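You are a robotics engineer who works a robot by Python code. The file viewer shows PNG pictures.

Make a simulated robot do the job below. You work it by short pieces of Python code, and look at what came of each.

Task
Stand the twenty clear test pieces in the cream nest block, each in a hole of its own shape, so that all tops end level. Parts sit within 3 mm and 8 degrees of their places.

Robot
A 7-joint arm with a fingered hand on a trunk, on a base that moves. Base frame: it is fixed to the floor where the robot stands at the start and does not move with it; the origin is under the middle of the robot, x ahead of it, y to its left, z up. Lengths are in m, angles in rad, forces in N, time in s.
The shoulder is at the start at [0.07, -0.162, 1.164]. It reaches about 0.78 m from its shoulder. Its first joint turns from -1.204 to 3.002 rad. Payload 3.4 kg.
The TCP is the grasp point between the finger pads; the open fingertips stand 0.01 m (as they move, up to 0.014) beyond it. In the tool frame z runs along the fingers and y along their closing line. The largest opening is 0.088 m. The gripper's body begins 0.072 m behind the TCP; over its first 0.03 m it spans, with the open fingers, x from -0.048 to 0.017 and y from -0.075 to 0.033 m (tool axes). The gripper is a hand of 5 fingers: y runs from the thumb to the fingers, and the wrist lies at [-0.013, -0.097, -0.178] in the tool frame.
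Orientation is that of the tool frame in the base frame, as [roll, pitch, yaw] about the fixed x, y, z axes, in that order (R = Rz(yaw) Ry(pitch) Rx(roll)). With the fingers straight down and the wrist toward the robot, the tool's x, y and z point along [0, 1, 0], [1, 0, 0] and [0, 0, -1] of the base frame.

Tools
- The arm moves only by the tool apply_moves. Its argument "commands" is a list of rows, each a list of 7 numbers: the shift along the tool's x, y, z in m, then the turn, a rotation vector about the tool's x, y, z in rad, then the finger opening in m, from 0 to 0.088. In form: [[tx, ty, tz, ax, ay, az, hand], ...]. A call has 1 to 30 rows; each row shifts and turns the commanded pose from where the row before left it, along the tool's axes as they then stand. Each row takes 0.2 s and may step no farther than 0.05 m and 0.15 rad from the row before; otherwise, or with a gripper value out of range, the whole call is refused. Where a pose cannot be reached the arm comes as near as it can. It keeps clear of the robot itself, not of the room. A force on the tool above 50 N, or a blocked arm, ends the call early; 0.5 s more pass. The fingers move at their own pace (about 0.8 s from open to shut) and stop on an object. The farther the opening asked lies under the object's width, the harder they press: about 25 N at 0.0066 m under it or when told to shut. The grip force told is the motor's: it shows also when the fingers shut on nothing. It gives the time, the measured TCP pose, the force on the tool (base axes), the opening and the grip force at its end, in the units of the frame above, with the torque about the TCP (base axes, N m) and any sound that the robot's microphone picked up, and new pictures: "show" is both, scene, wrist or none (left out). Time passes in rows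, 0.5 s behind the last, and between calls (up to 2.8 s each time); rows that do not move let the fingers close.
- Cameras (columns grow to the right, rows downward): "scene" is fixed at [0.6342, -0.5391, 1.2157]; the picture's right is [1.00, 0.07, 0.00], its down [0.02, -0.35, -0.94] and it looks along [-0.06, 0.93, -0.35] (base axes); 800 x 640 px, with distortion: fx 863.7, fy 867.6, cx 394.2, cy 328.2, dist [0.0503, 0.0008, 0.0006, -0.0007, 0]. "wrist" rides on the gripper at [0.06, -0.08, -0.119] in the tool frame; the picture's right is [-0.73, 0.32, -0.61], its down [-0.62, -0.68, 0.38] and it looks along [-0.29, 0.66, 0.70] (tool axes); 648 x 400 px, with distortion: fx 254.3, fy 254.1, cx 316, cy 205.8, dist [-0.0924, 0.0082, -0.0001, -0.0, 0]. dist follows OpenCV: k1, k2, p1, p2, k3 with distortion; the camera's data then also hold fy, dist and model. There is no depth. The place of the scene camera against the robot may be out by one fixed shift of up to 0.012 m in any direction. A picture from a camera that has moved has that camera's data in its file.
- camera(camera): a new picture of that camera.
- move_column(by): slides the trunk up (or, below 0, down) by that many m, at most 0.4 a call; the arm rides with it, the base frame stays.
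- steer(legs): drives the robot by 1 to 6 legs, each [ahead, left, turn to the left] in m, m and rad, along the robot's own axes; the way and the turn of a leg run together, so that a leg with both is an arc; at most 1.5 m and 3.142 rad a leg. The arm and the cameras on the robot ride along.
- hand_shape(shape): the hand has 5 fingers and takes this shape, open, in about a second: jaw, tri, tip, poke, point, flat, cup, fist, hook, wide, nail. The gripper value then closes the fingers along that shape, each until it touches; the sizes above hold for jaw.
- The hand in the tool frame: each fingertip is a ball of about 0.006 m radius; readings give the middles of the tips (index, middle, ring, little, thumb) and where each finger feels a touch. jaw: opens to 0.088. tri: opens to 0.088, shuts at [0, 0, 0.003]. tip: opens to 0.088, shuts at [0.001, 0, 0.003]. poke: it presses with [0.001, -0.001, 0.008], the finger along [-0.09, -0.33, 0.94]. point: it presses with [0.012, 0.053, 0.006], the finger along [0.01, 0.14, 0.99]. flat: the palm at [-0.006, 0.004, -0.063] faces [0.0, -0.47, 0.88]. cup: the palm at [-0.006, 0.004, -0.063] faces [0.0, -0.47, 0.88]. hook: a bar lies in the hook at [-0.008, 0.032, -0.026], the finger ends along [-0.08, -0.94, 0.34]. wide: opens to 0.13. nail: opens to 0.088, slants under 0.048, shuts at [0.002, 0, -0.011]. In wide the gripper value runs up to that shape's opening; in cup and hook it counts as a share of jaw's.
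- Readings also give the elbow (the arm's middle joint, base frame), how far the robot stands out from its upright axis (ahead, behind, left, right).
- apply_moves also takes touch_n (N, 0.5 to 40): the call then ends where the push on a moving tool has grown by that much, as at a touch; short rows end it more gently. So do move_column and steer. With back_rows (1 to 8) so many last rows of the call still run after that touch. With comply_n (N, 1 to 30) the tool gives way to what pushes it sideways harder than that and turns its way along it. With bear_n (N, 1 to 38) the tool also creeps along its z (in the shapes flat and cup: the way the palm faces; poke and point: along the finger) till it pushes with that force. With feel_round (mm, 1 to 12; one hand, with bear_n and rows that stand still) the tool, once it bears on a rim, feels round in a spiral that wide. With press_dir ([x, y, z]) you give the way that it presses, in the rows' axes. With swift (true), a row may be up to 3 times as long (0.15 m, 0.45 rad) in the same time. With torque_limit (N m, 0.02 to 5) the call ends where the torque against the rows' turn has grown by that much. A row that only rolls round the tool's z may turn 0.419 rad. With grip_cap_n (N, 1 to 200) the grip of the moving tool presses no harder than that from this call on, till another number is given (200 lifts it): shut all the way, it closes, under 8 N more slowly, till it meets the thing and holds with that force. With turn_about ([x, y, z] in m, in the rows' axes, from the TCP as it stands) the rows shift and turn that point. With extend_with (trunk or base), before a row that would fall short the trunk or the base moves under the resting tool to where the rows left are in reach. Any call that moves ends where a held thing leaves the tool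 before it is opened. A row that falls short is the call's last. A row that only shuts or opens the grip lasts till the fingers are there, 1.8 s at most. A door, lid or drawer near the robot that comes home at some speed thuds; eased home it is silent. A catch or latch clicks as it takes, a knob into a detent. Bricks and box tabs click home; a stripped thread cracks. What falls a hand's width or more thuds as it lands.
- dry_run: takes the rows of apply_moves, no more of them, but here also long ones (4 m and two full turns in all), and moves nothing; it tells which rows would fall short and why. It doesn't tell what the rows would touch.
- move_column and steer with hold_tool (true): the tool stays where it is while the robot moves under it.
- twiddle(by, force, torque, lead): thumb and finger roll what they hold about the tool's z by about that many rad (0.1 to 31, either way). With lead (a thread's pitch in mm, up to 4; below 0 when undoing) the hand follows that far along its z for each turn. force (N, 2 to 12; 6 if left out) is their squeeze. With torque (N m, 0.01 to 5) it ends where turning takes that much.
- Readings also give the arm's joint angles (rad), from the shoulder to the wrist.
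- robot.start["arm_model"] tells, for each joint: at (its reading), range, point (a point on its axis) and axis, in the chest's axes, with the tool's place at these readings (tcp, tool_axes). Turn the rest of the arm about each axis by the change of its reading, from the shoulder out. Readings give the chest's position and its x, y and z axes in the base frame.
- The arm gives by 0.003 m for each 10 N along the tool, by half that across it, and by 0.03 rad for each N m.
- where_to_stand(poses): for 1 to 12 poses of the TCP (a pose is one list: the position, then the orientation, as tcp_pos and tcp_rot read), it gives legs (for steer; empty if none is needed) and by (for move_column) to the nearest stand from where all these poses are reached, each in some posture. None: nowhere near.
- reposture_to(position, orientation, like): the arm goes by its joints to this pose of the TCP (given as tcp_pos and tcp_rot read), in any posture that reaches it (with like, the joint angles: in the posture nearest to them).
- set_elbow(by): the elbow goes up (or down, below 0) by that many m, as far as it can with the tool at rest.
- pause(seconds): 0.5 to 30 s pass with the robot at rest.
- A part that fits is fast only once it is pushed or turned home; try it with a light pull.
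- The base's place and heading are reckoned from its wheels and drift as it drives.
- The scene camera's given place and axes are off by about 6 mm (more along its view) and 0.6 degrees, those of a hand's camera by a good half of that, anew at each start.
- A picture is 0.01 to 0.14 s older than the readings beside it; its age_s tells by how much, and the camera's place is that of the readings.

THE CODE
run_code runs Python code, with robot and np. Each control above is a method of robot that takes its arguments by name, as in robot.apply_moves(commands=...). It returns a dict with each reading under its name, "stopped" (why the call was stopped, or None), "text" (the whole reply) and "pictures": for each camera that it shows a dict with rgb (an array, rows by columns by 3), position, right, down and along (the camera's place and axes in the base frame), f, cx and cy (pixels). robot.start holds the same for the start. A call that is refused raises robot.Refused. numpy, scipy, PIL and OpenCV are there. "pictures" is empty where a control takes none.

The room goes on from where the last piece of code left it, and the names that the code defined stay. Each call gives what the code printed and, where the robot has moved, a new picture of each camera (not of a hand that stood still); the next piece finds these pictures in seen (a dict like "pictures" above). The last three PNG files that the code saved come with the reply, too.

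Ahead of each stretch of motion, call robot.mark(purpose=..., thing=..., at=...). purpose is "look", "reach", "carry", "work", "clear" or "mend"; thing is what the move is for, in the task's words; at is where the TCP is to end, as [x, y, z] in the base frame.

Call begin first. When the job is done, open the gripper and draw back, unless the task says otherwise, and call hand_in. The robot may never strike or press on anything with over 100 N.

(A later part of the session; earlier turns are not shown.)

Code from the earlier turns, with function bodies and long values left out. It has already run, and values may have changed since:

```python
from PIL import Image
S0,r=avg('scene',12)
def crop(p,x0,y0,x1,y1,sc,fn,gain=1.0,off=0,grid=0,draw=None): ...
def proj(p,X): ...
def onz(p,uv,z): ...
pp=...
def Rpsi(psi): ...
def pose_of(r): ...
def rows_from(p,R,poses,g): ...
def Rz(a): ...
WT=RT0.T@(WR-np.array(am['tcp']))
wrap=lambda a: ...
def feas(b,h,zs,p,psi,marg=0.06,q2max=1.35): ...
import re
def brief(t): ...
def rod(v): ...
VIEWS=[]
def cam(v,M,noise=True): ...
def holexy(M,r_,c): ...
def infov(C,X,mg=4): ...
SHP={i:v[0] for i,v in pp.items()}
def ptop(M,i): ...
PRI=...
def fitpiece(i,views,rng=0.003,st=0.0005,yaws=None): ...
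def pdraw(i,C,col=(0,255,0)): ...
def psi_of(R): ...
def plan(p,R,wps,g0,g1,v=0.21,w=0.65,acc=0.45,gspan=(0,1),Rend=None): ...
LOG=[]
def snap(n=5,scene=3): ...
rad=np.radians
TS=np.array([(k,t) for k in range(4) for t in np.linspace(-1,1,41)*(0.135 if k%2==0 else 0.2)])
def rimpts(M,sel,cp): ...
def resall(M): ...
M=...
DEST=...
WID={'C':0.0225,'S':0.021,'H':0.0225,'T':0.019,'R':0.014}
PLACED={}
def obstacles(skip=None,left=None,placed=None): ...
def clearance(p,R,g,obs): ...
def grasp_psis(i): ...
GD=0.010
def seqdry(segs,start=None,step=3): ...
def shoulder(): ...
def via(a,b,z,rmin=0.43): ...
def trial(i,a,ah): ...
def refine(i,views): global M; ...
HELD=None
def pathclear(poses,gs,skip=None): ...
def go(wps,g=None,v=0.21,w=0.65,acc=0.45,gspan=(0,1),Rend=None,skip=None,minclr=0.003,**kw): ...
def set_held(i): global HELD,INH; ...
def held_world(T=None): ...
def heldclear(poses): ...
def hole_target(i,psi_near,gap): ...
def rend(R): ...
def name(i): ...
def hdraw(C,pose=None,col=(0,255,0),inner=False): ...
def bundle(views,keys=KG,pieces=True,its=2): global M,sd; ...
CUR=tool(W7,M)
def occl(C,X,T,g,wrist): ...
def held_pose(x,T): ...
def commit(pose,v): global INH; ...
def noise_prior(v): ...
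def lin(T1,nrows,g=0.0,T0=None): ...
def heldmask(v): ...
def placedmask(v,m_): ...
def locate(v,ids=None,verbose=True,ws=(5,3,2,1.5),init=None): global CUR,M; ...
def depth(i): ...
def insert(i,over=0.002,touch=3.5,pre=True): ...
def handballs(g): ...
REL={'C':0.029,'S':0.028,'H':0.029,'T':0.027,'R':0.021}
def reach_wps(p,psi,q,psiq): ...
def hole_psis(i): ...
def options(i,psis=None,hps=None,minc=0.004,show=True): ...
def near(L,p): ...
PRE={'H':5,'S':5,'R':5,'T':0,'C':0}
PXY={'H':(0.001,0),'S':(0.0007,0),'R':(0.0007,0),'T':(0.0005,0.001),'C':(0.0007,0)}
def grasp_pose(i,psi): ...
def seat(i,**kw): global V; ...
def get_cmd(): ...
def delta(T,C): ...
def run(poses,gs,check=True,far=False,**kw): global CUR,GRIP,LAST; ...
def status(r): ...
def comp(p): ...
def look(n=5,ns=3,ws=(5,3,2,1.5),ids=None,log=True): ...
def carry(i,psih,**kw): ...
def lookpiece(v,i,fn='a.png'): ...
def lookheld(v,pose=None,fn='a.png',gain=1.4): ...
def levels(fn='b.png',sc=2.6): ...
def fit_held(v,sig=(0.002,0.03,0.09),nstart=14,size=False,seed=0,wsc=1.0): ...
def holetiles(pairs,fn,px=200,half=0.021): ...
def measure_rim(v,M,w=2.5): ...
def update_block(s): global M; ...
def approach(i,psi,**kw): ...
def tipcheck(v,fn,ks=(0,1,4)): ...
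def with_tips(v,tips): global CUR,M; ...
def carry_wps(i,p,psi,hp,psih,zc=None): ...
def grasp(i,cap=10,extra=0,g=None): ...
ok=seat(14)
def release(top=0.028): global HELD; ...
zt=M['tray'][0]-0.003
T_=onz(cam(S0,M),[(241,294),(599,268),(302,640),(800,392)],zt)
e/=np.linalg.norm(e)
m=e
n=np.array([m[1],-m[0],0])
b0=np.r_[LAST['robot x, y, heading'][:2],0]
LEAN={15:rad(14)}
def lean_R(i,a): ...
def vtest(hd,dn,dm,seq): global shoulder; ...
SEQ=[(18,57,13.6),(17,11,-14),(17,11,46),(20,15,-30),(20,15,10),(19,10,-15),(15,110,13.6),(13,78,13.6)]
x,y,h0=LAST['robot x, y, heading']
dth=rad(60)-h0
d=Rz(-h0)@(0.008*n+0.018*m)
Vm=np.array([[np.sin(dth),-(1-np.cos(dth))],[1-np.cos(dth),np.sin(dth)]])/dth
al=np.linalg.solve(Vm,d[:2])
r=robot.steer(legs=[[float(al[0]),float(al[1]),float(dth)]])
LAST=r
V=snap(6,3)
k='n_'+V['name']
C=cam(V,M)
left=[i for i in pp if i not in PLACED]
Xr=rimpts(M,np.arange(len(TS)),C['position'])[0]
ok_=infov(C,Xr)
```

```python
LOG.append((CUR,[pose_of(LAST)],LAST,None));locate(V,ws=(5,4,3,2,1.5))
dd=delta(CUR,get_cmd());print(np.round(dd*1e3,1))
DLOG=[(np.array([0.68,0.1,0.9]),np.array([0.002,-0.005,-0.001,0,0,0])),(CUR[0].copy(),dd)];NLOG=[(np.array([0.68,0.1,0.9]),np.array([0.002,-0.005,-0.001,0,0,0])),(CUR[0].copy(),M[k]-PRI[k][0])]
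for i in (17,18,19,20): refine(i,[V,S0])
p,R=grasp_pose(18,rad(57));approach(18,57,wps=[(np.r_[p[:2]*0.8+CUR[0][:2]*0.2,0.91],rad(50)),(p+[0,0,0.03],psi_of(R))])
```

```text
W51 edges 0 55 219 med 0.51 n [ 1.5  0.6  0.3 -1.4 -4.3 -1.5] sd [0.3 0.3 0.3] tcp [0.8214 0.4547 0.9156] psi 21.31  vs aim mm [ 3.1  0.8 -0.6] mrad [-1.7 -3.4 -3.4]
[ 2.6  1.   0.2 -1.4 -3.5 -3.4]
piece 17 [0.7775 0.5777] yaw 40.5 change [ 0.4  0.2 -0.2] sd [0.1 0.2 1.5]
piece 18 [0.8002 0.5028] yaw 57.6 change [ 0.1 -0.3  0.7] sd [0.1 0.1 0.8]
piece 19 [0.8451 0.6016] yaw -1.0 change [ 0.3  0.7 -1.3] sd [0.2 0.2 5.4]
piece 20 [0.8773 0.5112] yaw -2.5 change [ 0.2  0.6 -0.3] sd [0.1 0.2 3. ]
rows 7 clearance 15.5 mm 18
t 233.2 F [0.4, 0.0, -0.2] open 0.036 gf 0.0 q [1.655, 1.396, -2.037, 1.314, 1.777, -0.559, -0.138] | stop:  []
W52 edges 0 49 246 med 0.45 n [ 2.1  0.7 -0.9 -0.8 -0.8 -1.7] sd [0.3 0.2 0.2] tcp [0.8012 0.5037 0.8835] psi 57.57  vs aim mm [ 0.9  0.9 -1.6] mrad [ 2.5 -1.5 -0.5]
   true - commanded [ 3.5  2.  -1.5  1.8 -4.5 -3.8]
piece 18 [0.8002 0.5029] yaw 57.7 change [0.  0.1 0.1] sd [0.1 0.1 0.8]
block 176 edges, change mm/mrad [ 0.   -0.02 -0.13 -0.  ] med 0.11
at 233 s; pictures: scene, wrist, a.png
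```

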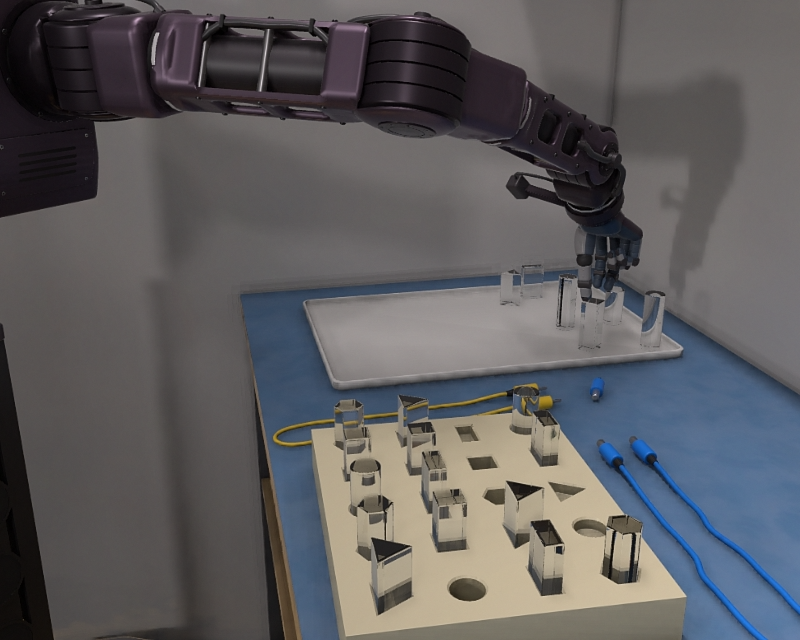

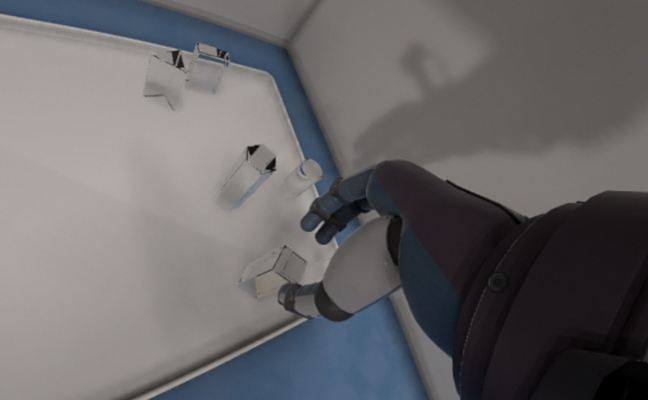

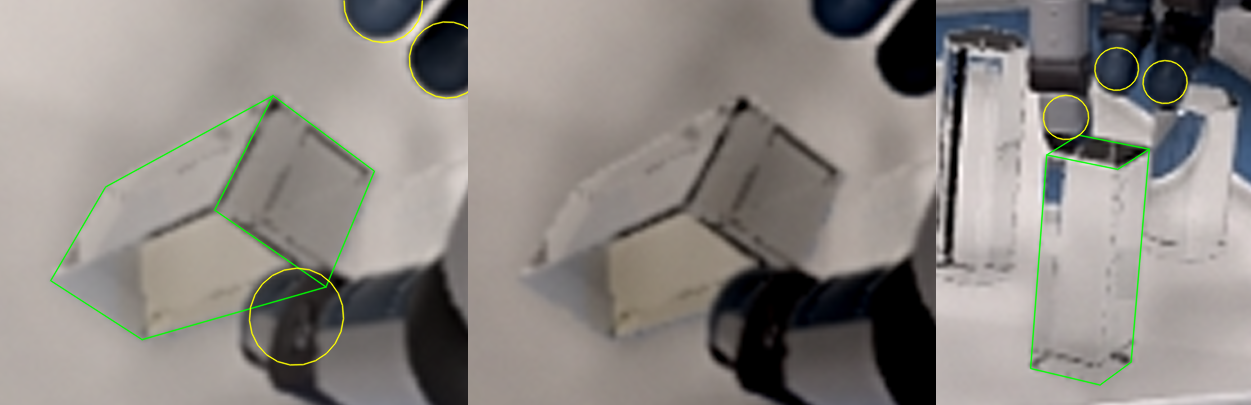

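```python
def room(i):
    T=hole_target(i,psi_of(CUR[1]),-depth(i));print('room held',clearance(*T,LAST['opening'],obstacles(i)),'at release',clearance(*T,REL[SHP[i]],obstacles(i)))
grasp(18);carry(18,13.6);room(18)
```

```text
clear (np.float64(0.02788173269508505), 20) own 7.0
t 236.0 F [0.8, 0.3, -0.9] open 0.0181 gf 10.0 q [1.564, 1.36, -2.039, 1.267, 1.85, -0.487, -0.188] | stop:  ['touch: [[0.0081, 0.0098, 0.0031], [-0.0064, 0.0098, 0.003], -, -, [-0.0001, -0.0107, 0.0027]]']
rows 15 clear hand 28.7 piece 25.1 12 2
t 240.7 F [1.2, -0.3, -0.5] open 0.0162 gf 10.1 q [1.325, 2.508, -1.881, 2.028, 1.168, -0.482, 0.583] | stop:  ['touch: [[0.0068, 0.0098, 0.0026], [-0.0077, 0.01, 0.0031], -, -, [0.0009, -0.0114, 0.0019]]']
W53 edges 49 0 0 med 0.12 n [ 1.1 -2.8 -2.5 -2.1  0.5 -1.7] sd [0.6 0.5 0.7] tcp [0.6522 0.14   0.8993] psi 13.38  vs aim mm [-1.6  2.4 -0.9] mrad [ 1.   4.1 -4.6]
   true - commanded [ 0.9 -2.5 -2.7  1.9  4.4 -4.4]
  fit -1001.1 shift [-0.8  1.   1.3] turn [-1.   0.2 -1.3]  foot [-2.8  2.6  9.5]
  fit -1000.9 shift [-0.8  1.   1.3] turn [-0.9  0.2 -1.3]  foot [-2.8  2.7  9.5]
  fit -998.5 shift [-0.2  1.   1.4] turn [-1.   1.  -1.1]  foot [-2.9  2.6  9.5]
in hand [  1.4  -0.4 -10.8] tilt in hand deg [0.9 0.4] | foot - hole mm [-2.8  2.6  9.5] tilt deg [0.5 0.9] yaw err -1.5
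room held (np.float64(0.009287992484540325), 12) at release (np.float64(0.005602853386122613), 12)
at 241 s; pictures: scene, wrist, a.png
```

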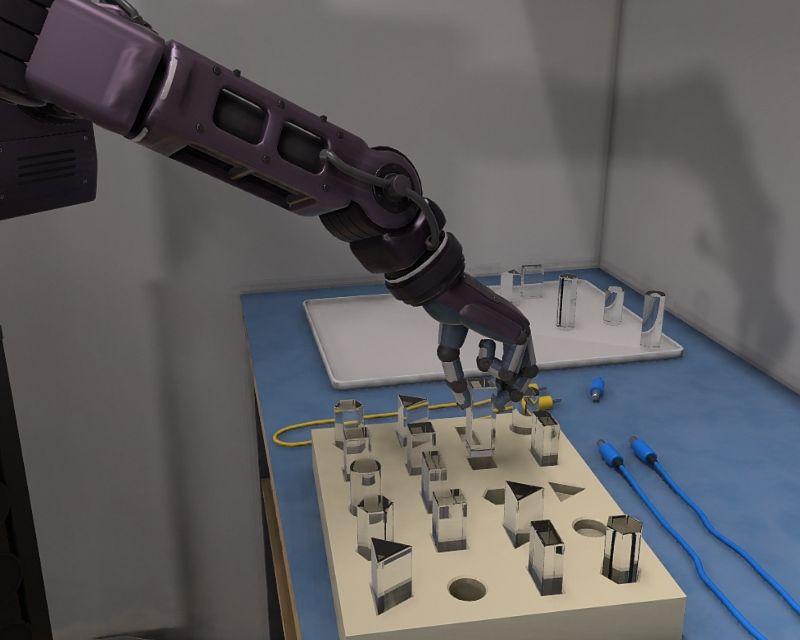

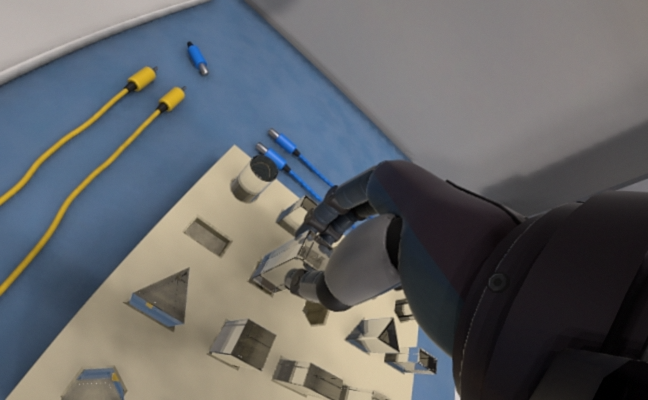

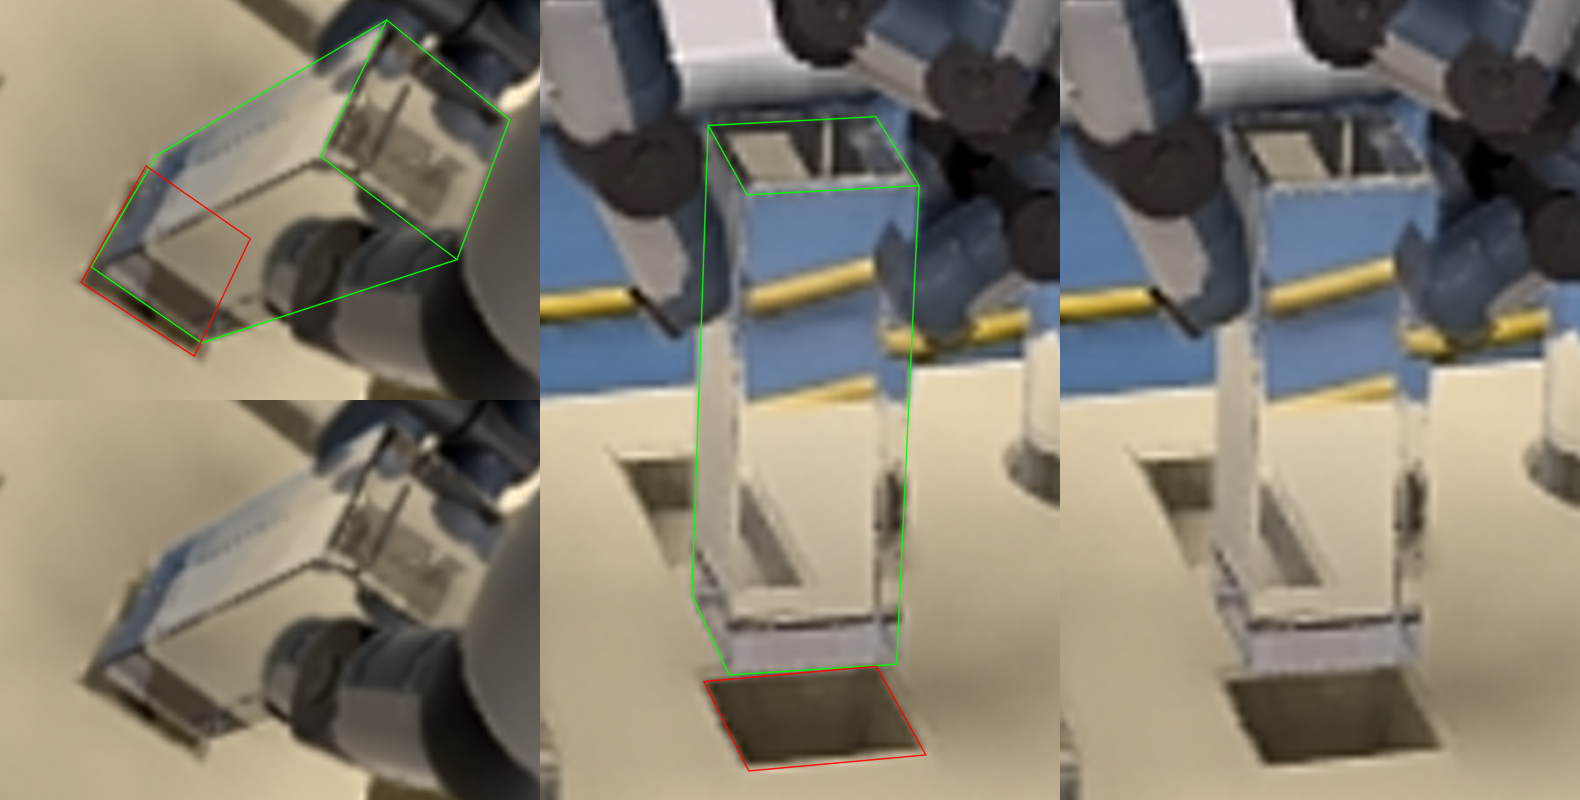

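```python
ok=seat(18)
if not ok: lookheld(V);raise SystemExit
release()
def grasp_pose(i,psi):
    s=SHP[i];a=psi if s=='C' else min((rad(x+PRE[s]) for x in grasp_psis(i)),key=lambda x:abs(wrap(x-psi)));a=psi+wrap(a-psi);R=lean_R(i,a)
    return ptop(M,i)-[0,0,GD-0.0005]+Rpsi(a)[:,:2]@PXY[s]-np.r_[R[:2,2]*0.003,0],R
def full_trial(i,a,ah):
    p,R=grasp_pose(i,rad(a));h=np.r_[holexy(M,*DEST[i]),0.864];T=CUR;poses=[];Re=rend(R);Rh=rend(lean_R(i,rad(ah)))
    for wps,E in ((reach_wps(CUR[0],psi_of(CUR[1]),p+[0,0,0.03],rad(a)),Re),([(p,rad(a))],Re),(carry_wps(i,p,rad(a),h+[0,0,depth(i)+0.009],rad(ah)),Rh),([(h,rad(ah))],Rh),([(h+[0,0,0.028],rad(ah))],Rh)):
        ps,_=plan(*T,wps,0,0,Rend=E);ps=ps[1:-1:2]+[ps[-1]];poses+=ps;T=ps[-1]
    t=robot.dry_run(commands=rows_from(*CUR,poses[:30],0.03))['text']
    print(i,a,ah,len(poses),brief(t),'' if t.startswith('every') else poses[int(re.search(r'\(row (\d+)',t).group(1))-1][0].round(3),'clear grasp',clearance(p,R,WID[SHP[i]]+0.016,obstacles(i)),'hole',clearance(h,lean_R(i,rad(ah)),REL[SHP[i]],obstacles(i)))
for L in (8,11,14):
    LEAN[15]=rad(L);full_trial(15,110,13.6)
for ah in (-14,46): full_trial(17,12,ah)
```

```text
t 242.9 F [-0.4, 1.8, 1.2] open 0.0168 gf 9.9 q [1.367, 2.449, -2.026, 1.944, 1.073, -0.358, 0.613] | stop:  ['touch: [[0.0067, 0.0099, 0.0029], [-0.0074, 0.0093, 0.0029], -, -, [0.0004, -0.0109, 0.002]]']
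W54 edges 43 0 0 med 0.13 n [ 1.  -3.5 -0.9  1.1  1.6 -2.5] sd [0.5 0.4 0.6] tcp [0.6556 0.1356 0.8636] psi 15.09  vs aim mm [ 1.  -0.9  1.5] mrad [-3.7 -2.   3.1]
   true - commanded [ 1.2 -3.3 -0.7 -1.9  2.1 -1.3]
top over block 37.6 mm
clearance at release (np.float64(0.004731478933435321), 12)
t 244.8 F [-1.0, 0.0, -0.1] open 0.0279 gf 0.0 q [1.255, 2.468, -1.932, 1.984, 1.169, -0.346, 0.59] | stop:  []
15 110 13.6 23 11: the arm is stretched0.005 [0.741 0.705 0.839] clear grasp (np.float64(0.02272853592991516), 13) hole (np.float64(0.0051786459286117595), 2)
15 110 13.6 23 ok  clear grasp (np.float64(0.02181954655850946), 13) hole (np.float64(0.005096830818597398), 2)
15 110 13.6 23 ok  clear grasp (np.float64(0.02062824197830568), 13) hole (np.float64(0.005007224326836859), 2)
17 12 -14 21 ok  clear grasp (np.float64(0.026880905913785585), 19) hole (np.float64(0.01609436557443053), 16)
17 12 46 21 ok  clear grasp (np.float64(0.026880905913785585), 19) hole (np.float64(0.017250081352005852), 16)
at 245 s; pictures: scene, wrist
```

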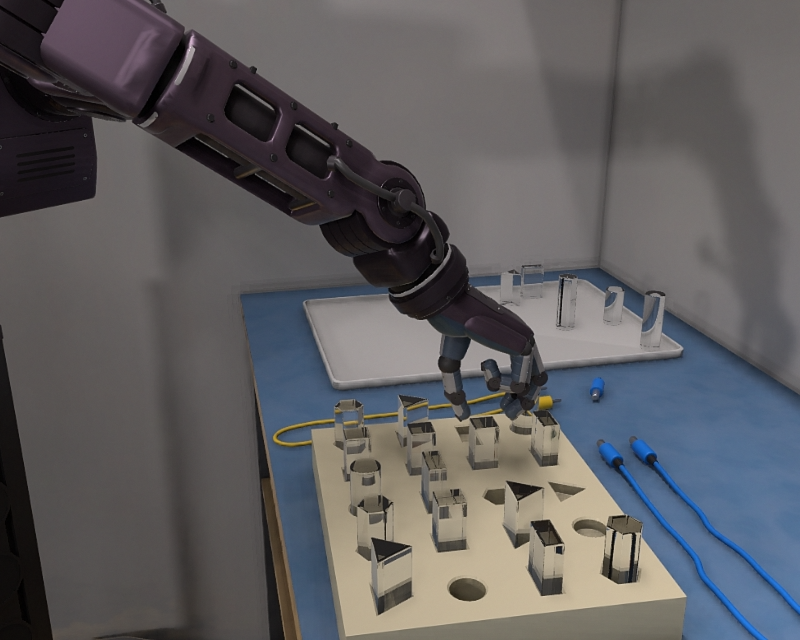

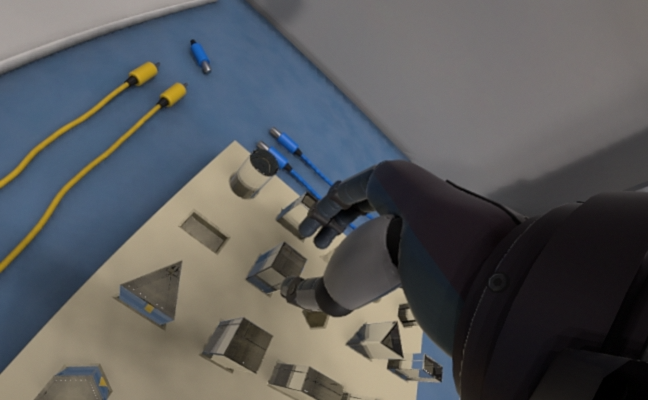

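```python
LEAN[15]=rad(14)
def approach(i,psi,wps=None):
    global V
    p,R=grasp_pose(i,rad(psi));robot.mark(purpose='reach',thing=name(i),at=[float(x) for x in p]);a=rad(psi)+wrap(psi_of(R)-rad(psi))
    go(wps or reach_wps(CUR[0],psi_of(CUR[1]),p+[0,0,0.03],a),g=WID[SHP[i]]+0.016,gspan=(0.3,0.9),far=True,Rend=rend(R))
    V=look();refine(i,[V,S0] if i in S0['pe'] else [V]);lookpiece(V,i);update_block(V['scene'])
approach(15,110);tipcheck(V,'b.png')
```

```text
rows 17 clearance 14.2 mm 15
t 249.2 F [0.4, -0.3, -0.1] open 0.0294 gf 0.1 q [1.26, 0.833, -1.363, 0.812, 1.922, -0.883, -1.203] | stop:  []
W55 edges 0 35 83 med 0.33 n [ 2.5  1.6 -0.3  2.8  5.4  1.8] sd [0.4 0.3 0.5] tcp [0.7405 0.7062 0.871 ] psi 109.97  vs aim mm [-0.7  1.8  2. ] mrad [ 0.5 10.3  4.8]
   true - commanded [2.6 2.7 0.7 1.1 6.1 1.1]
piece 15 [0.7419 0.7051] yaw 109.9 change [0.  0.5 0.2] sd [0.2 0.2 1. ]
block 147 edges, change mm/mrad [ 0.02 -0.   -0.2  -0.  ] med 0.11
at 249 s; pictures: scene, wrist, a.png, b.png
```

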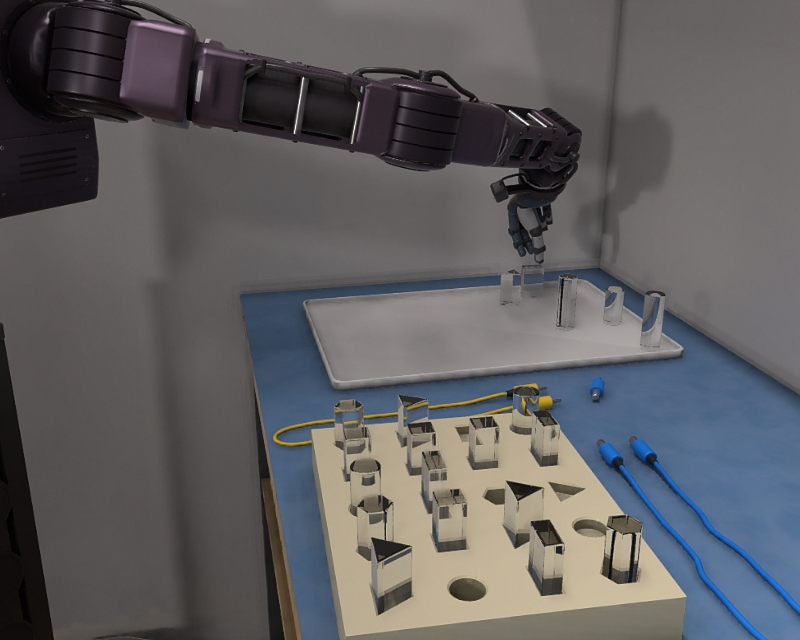

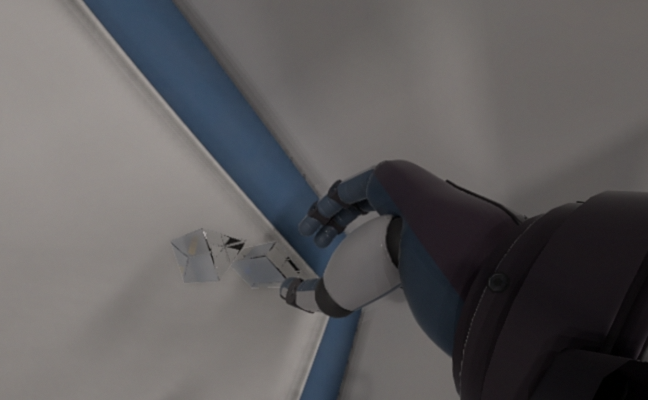

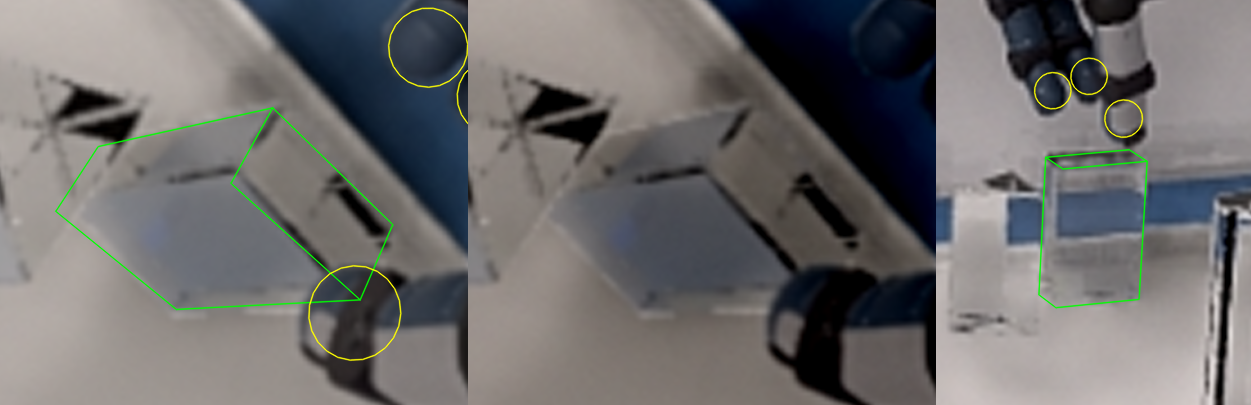

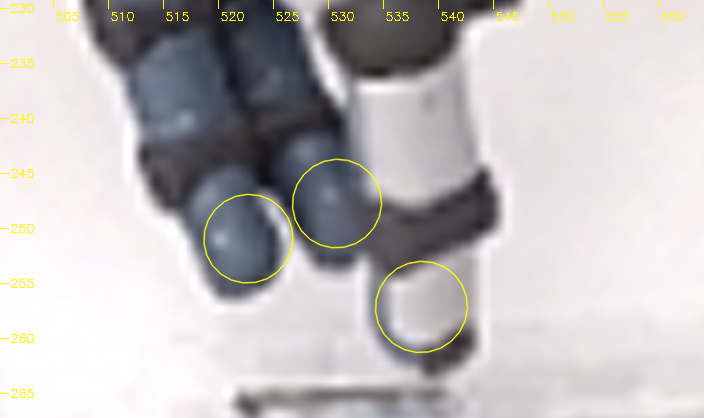

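```python
VN={v['name']:v for v in VIEWS};good=[VN[a] for a in ('W18','W33','W39','W48','W52')]
for i in (15,13):
    sc_,sh,y=fitpiece(i,good+[S0],rng=0.002,st=0.00025,yaws=M['p%d'%i][2]+np.radians(np.arange(-6,6.1,0.5)));print(i,sh[:2]*1e3,np.degrees(y),np.degrees(M['p%d'%i][2]));M['p%d'%i]=np.r_[M['p%d'%i][:2]+sh[:2],y]
with_tips(V,{0:(521.5,252.3),1:(530.4,249.7),4:(538.2,258.3)})
T=[]
for v,hw in ((VN['W39'],42),(VN['W48'],42),(V,62)):
    C=cam(v,M);u=proj(C,(ptop(M,15)*2+ptop(M,13))/3-[0,0,0.02])[0];a=[u[0]-hw,u[1]-hw*0.8,u[0]+hw,u[1]+hw*0.8]
    T.append(np.vstack([crop(v,*a,260/hw,None,2,50,0,pdraw(15,C)+pdraw(13,C))[:415,:519],crop(v,*a,260/hw,None,2,50,0)[:415,:519]]))
Image.fromarray(np.hstack(T)).save('a.png')
```

```text
15 [-0.25  1.  ] 103.8726946712741 109.87269467127409
13 [-0.25  0.25] 77.15058009201093 77.65058009201093
n [ 1.3  2.9 -1.3  1.   0.5 -1.1] tcp [0.7401 0.7072 0.87  ] psi 109.81 tips [ 0.9 -0.5  0.1 -1.1 -0.1 -0.4] med 0.60
at 249 s; pictures: scene, wrist, a.png
```

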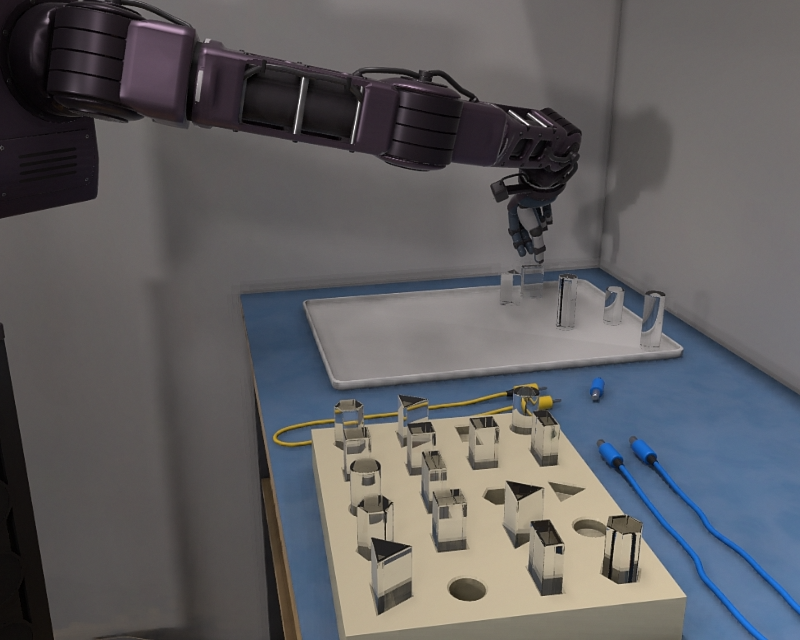

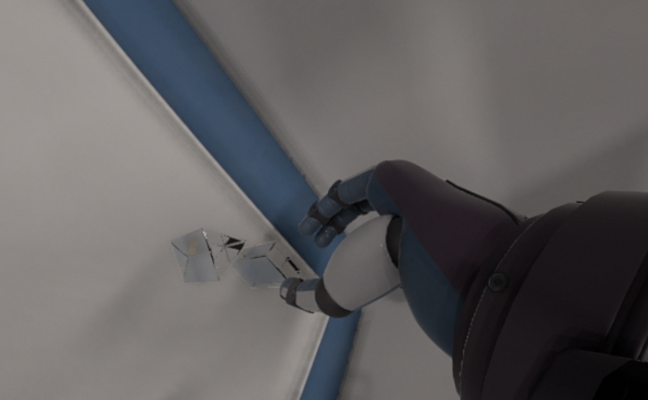

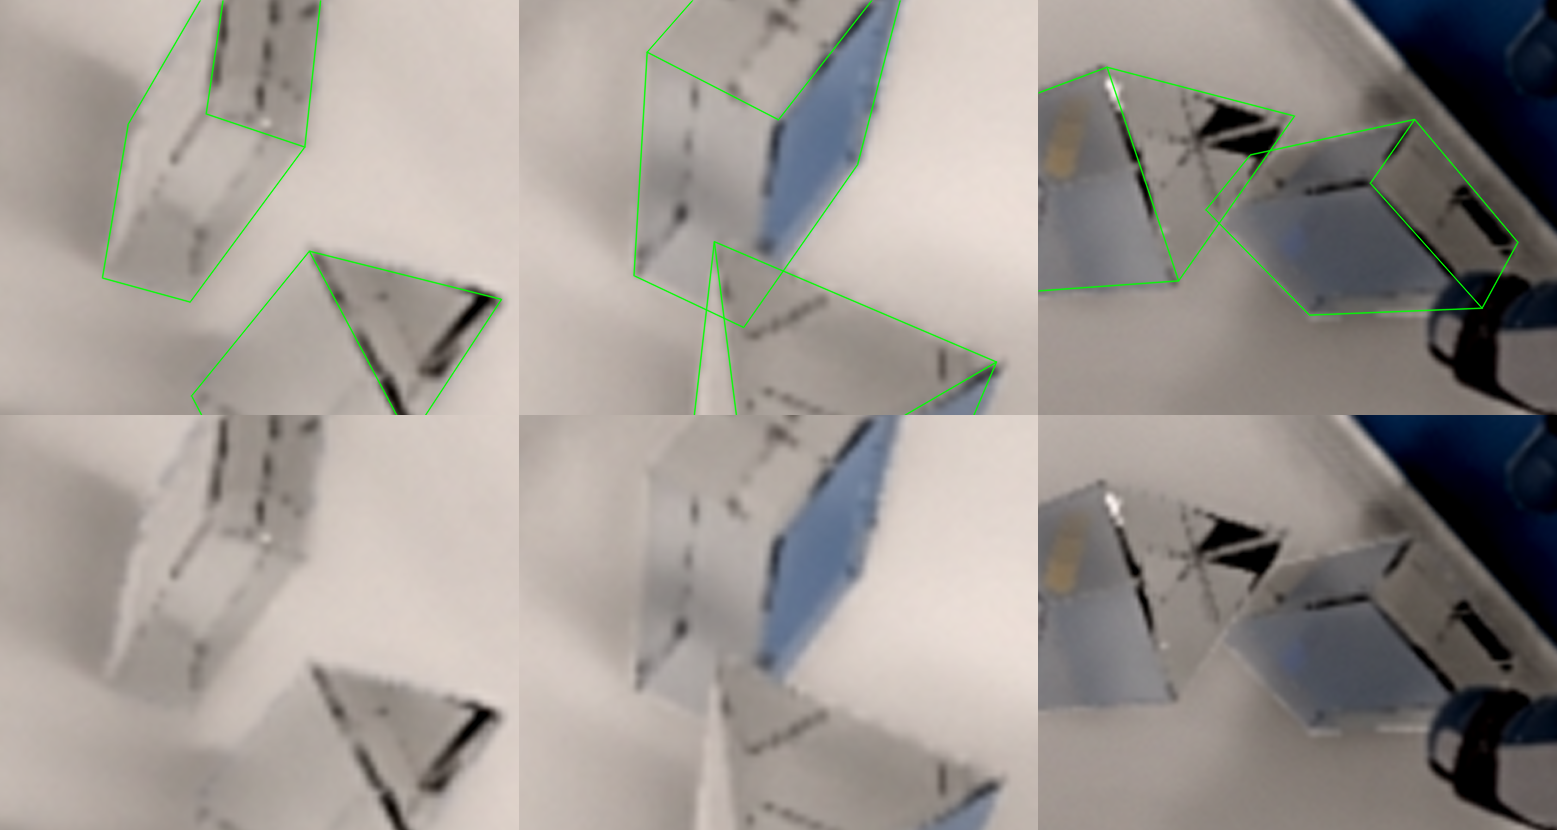

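```python
M['p15'][2]=rad(103.5)
grasp(15);carry(15,13.6,gap=0.012);room(15)
```

```text
clear (np.float64(0.018061549118645225), 13) own 7.0
t 252.2 F [0.3, -0.5, 1.1] open 0.0094 gf 9.5 q [1.199, 0.834, -1.382, 0.843, 1.868, -0.754, -1.077] | stop:  ['touch: [[0.0077, 0.0068, 0.0034], [-0.0069, 0.008, 0.0026], -, -, [-0.0001, -0.0072, 0.0016]]']
rows 18 clear hand 18.7 piece 15.9 2 13
t 257.0 F [-0.8, -0.2, 0.0] open 0.0094 gf 9.9 q [1.571, 2.429, -1.967, 2.297, 0.599, -0.993, 0.929] | stop:  ['touch: [[0.0054, 0.0076, 0.0023], [-0.0066, 0.0058, 0.003], -, -, [0.0001, -0.0088, 0.0024]]']
W56 edges 51 0 0 med 0.19 n [ 0.8 -0.9 -0.8 -0.2 -1.3 -2.8] sd [0.5 0.3 0.6] tcp [0.6391 0.194  0.8879] psi 13.80  vs aim mm [-1.4  1.5  0.8] mrad [ 2.1 -6.1  3. ]
   true - commanded [ 0.7 -1.8 -1.1  2.3 -2.8  0.8]
  fit -903.9 shift [-0.2  0.2  1.5] turn [-0.7 -0.2 -2.2]  foot [-1.3  1.2 14.3]
  fit -901.4 shift [ 0.5 -0.4  1.5] turn [-2.6  0.2 -3.2]  foot [-0.9 -0.5 14.4]
  fit -887.4 shift [ 0.2 -0.2  1.8] turn [-0.5  0.7 -2.1]  foot [-1.4  1.1 14.6]
in hand [ -3.   -0.2 -10.6] tilt in hand deg [-13.1  -0. ] | foot - hole mm [-1.3  1.2 14.3] tilt deg [-0.6  0.6] yaw err -2.0
room held (np.float64(0.007662515955071532), 2) at release (np.float64(0.004240896217845295), 2)
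at 257 s; pictures: scene, wrist, a.png
```

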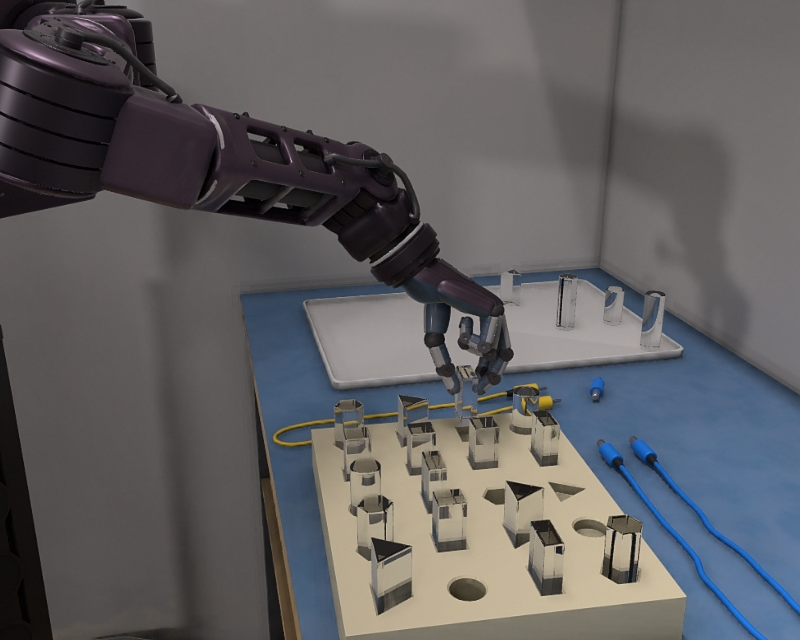

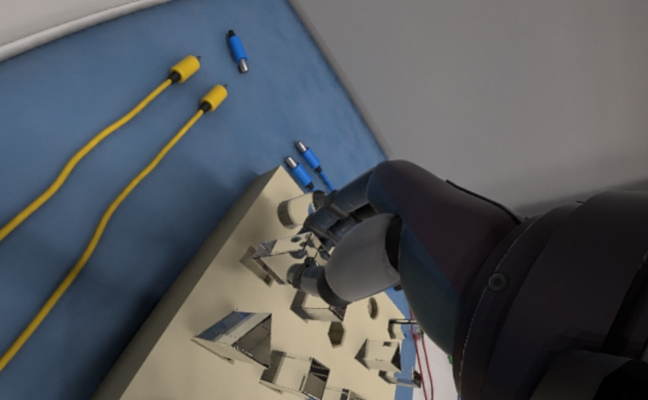

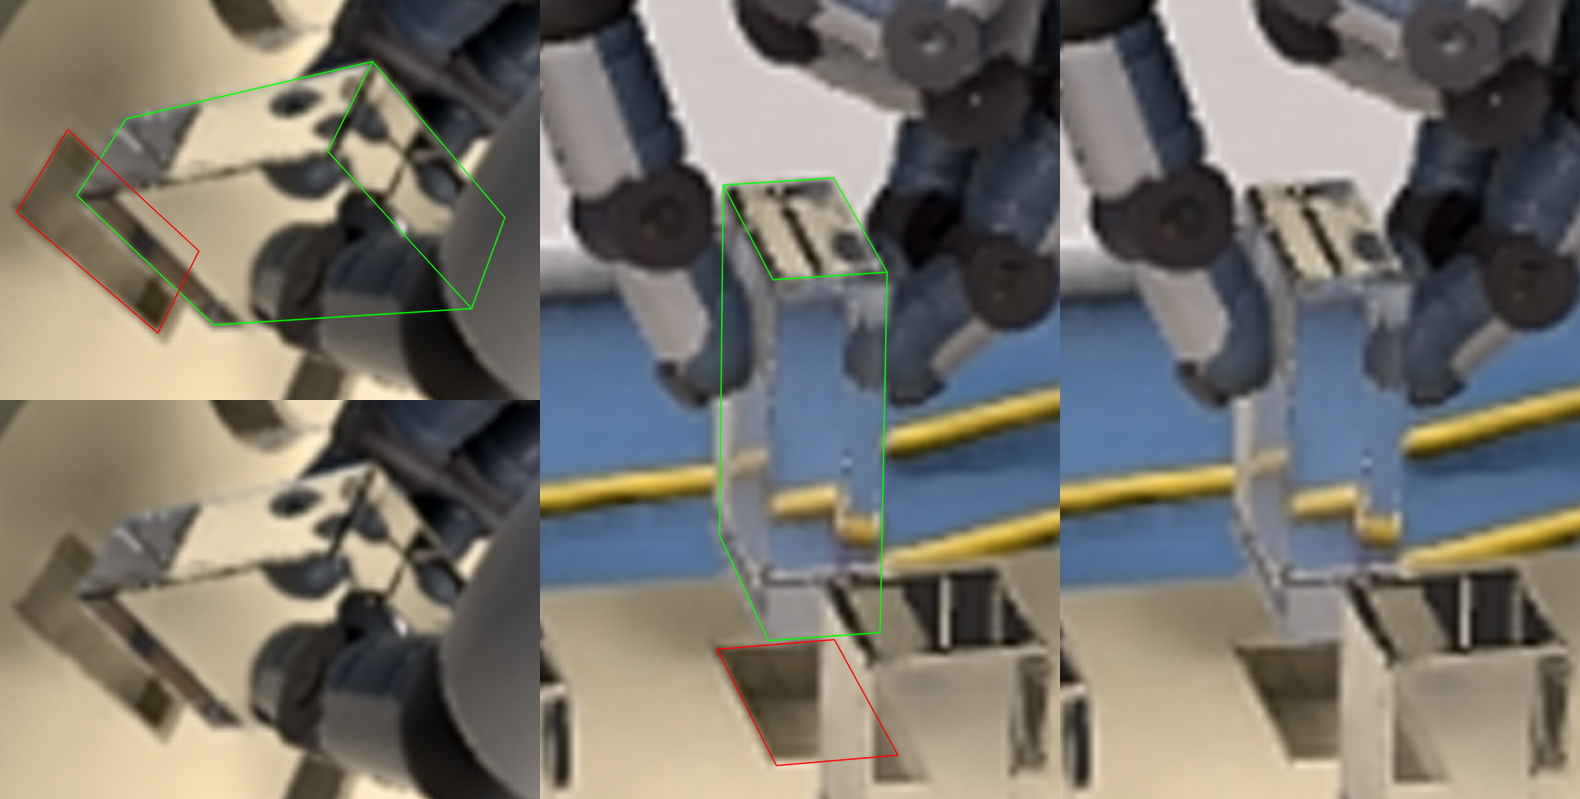

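```python
ok=seat(15)
print('ok',ok)
if ok:
    release()
    approach(17,12)
else:
    lookheld(V)
```

```text
t 259.0 F [0.2, 0.8, 0.3] open 0.0106 gf 10.0 q [1.543, 2.391, -2.047, 2.239, 0.536, -0.89, 0.977] | stop: stopped in row 6: the force on the tool changed by as much a ['touch: [[0.0061, 0.0067, 0.0027], [-0.0069, 0.0062, 0.0032], -, -, [-0.0009, -0.0084, 0.002]]']
W57 edges 42 0 0 med 0.23 n [ 0.7 -2.5 -1.1  0.6 -1.9 -2.2] sd [0.7 0.3 0.6] tcp [0.6413 0.1922 0.8644] psi 15.58  vs aim mm [ 0.7 -0.1  2.6] mrad [-4.9  0.7 -4.3]
top over block 38.6 mm
ok True
clearance at release (np.float64(0.003995230957296935), 2)
t 260.9 F [0.1, 0.7, -1.3] open 0.0212 gf 0.0 q [1.466, 2.409, -1.923, 2.278, 0.635, -0.906, 0.946] | stop:  []
rows 12 clearance 15.2 mm 17
t 263.8 F [0.5, 0.0, -0.7] open 0.0369 gf 0.0 q [1.491, 1.159, -1.775, 1.45, 0.913, -1.073, 1.368] | stop:  []
W58 edges 0 44 127 med 0.51 n [ 1.3  2.5 -1.3 -0.5 -2.6  0.3] sd [0.3 0.3 0.2] tcp [0.7793 0.5804 0.8908] psi 12.64  vs aim mm [ 1.7  3.2 -2.4] mrad [-2.6  1.4  2.5]
   true - commanded [ 4.9  5.4 -3.3 -1.8 -2.3 -1.3]
piece 17 [0.7774 0.5774] yaw 37.2 change [-0.  -0.4 -3.3] sd [0.1 0.2 1.4]
block 138 edges, change mm/mrad [ 0.02  0.01 -0.22 -0.  ] med 0.09
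at 264 s; pictures: scene, wrist, a.png
```

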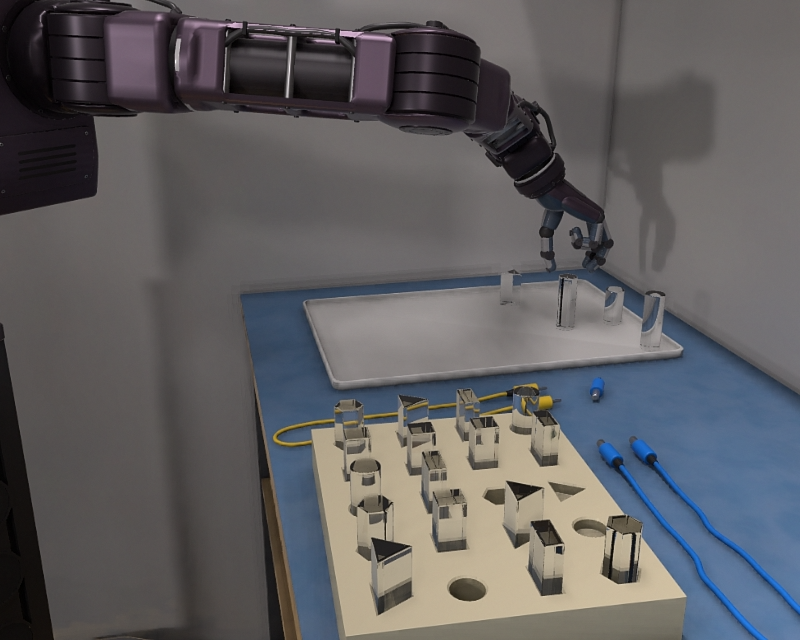

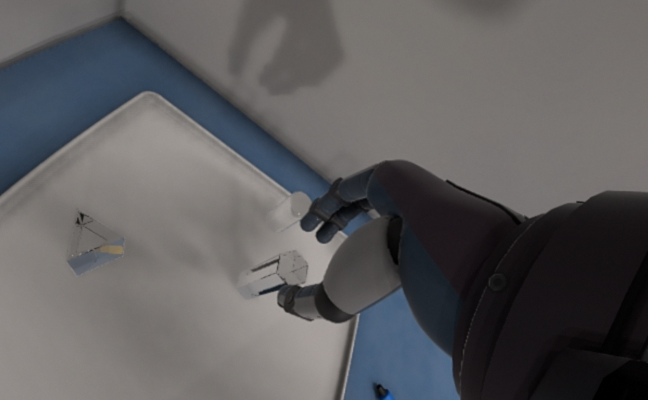

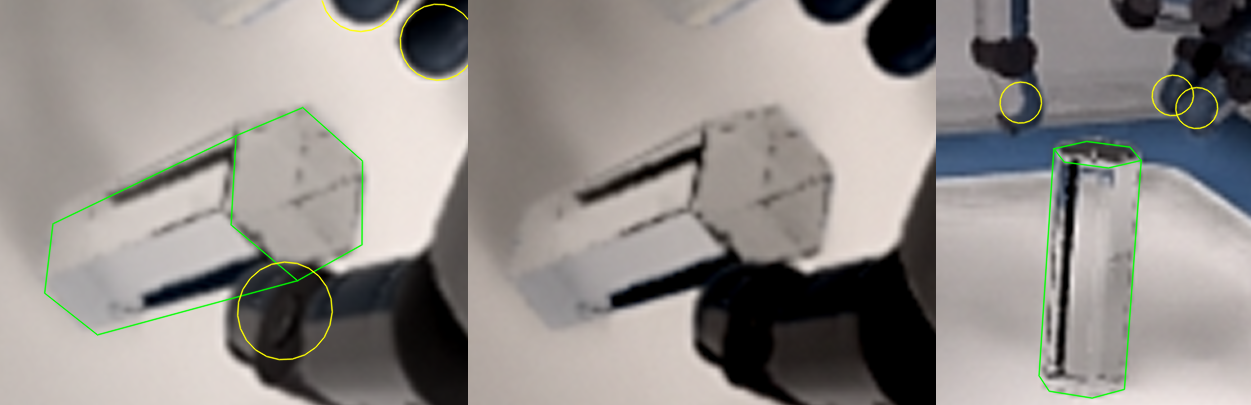

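```python
import inspect
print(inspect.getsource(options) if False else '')
try:
    print(options(17))
except Exception as e:
    print(e)
try:
    print(full_trial(17,12,-14)); print(full_trial(17,12,46))
except Exception as e:
    print(e)
```

```text
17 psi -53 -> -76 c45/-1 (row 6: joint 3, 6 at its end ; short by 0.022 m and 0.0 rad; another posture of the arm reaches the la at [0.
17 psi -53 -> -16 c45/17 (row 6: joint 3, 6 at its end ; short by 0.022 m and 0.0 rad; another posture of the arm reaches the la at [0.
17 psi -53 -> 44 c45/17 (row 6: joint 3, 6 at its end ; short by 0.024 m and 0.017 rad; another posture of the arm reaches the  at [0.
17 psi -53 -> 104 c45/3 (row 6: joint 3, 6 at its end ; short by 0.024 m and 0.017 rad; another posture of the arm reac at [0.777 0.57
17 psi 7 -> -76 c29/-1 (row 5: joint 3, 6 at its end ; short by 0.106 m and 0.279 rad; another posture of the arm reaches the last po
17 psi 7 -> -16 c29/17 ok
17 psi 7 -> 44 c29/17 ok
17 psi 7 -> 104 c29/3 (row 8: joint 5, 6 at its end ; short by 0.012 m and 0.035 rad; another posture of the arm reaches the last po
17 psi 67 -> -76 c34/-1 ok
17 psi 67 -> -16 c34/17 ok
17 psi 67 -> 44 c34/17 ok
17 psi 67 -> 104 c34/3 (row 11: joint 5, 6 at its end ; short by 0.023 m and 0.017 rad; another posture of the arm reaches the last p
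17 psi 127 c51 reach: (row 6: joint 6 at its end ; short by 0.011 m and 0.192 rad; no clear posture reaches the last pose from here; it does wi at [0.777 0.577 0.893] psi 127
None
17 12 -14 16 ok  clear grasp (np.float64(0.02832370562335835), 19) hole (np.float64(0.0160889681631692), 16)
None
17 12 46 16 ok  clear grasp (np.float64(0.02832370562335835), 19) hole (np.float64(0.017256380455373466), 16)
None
at 264 s; pictures: scene, wrist
```

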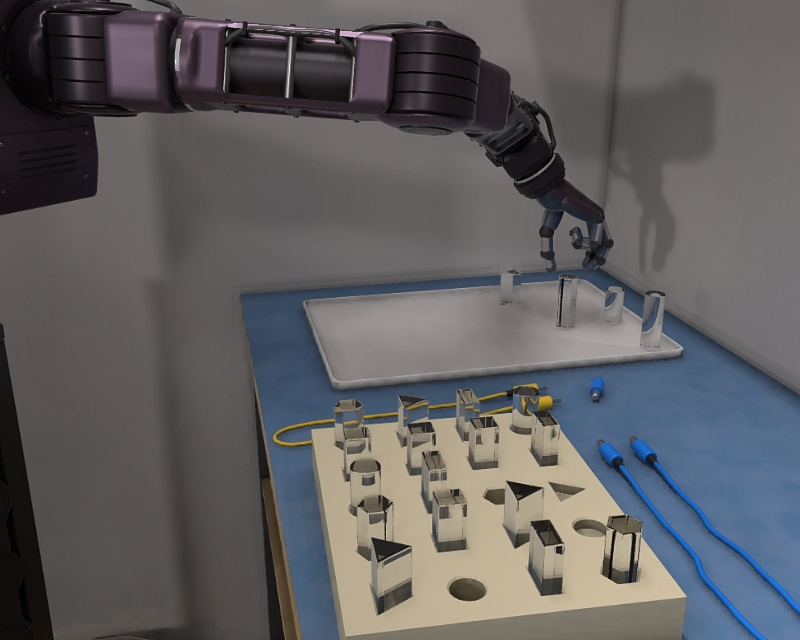

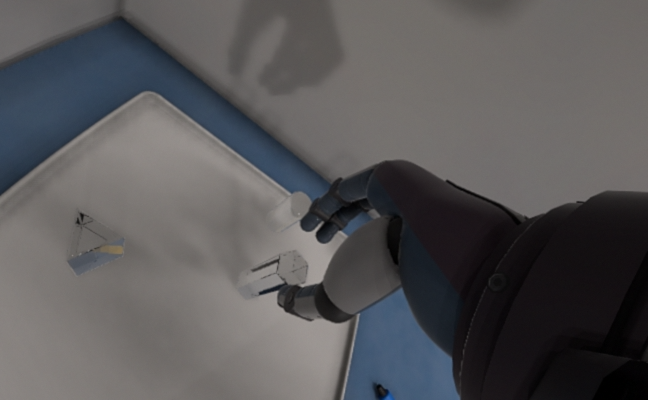

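```python
grasp(17,cap=8)
carry(17,-14)
room(17)
```

```text
clear (np.float64(0.02832370562335841), 19) own 6.6
t 267.0 F [0.9, 0.4, 0.3] open 0.0163 gf 5.9 q [1.429, 1.145, -1.78, 1.447, 0.869, -1.068, 1.475] | stop:  ['touch: [[0.0071, 0.0099, 0.0037], [-0.0039, 0.0111, 0.0022], -, -, [0.0003, -0.0127, 0.0019]]']
rows 18 clear hand 38.3 piece 23.2 16 18
t 272.1 F [0.7, -0.1, -0.4] open 0.0164 gf 5.6 q [1.379, 2.515, -1.862, 1.986, 0.902, -0.738, 1.138] | stop:  ['touch: [[0.0074, 0.0099, 0.0041], [-0.004, 0.0105, 0.0036], -, -, [-0.0005, -0.012, 0.0019]]']
W59 edges 59 0 0 med 0.19 n [-0.1 -3.8 -1.4  1.4 -0.3 -1. ] sd [0.6 0.5 0.3] tcp [0.6656 0.0831 0.9079] psi -14.41  vs aim mm [-1.3  0.3 -0.3] mrad [-0.6 -1.8 -0.5]
   true - commanded [ 0.5 -3.8 -1.1 -0.6 -1.8 -1.4]
  fit -1058.5 shift [ 0.3  2.  -2.3] turn [-0.8  0.3  4.1]  foot [-1.2  1.4  6.4]
  fit -1057.8 shift [ 0.3  2.  -2.3] turn [-0.7  0.6  4.3]  foot [-1.4  1.5  6.4]
  fit -973.1 shift [-0.7  1.  -1.6] turn [-0.2  0.4 -2.9]  foot [-2.3  1.   7.1]
in hand [ 2.7 -0.2 -7.2] tilt in hand deg [0.8 0.1] | foot - hole mm [-1.2  1.4  6.4] tilt deg [0.2 0.8] yaw err 4.1
room held (np.float64(0.02051624336367481), 16) at release (np.float64(0.01659464438611364), 16)
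at 272 s; pictures: scene, wrist, a.png
```

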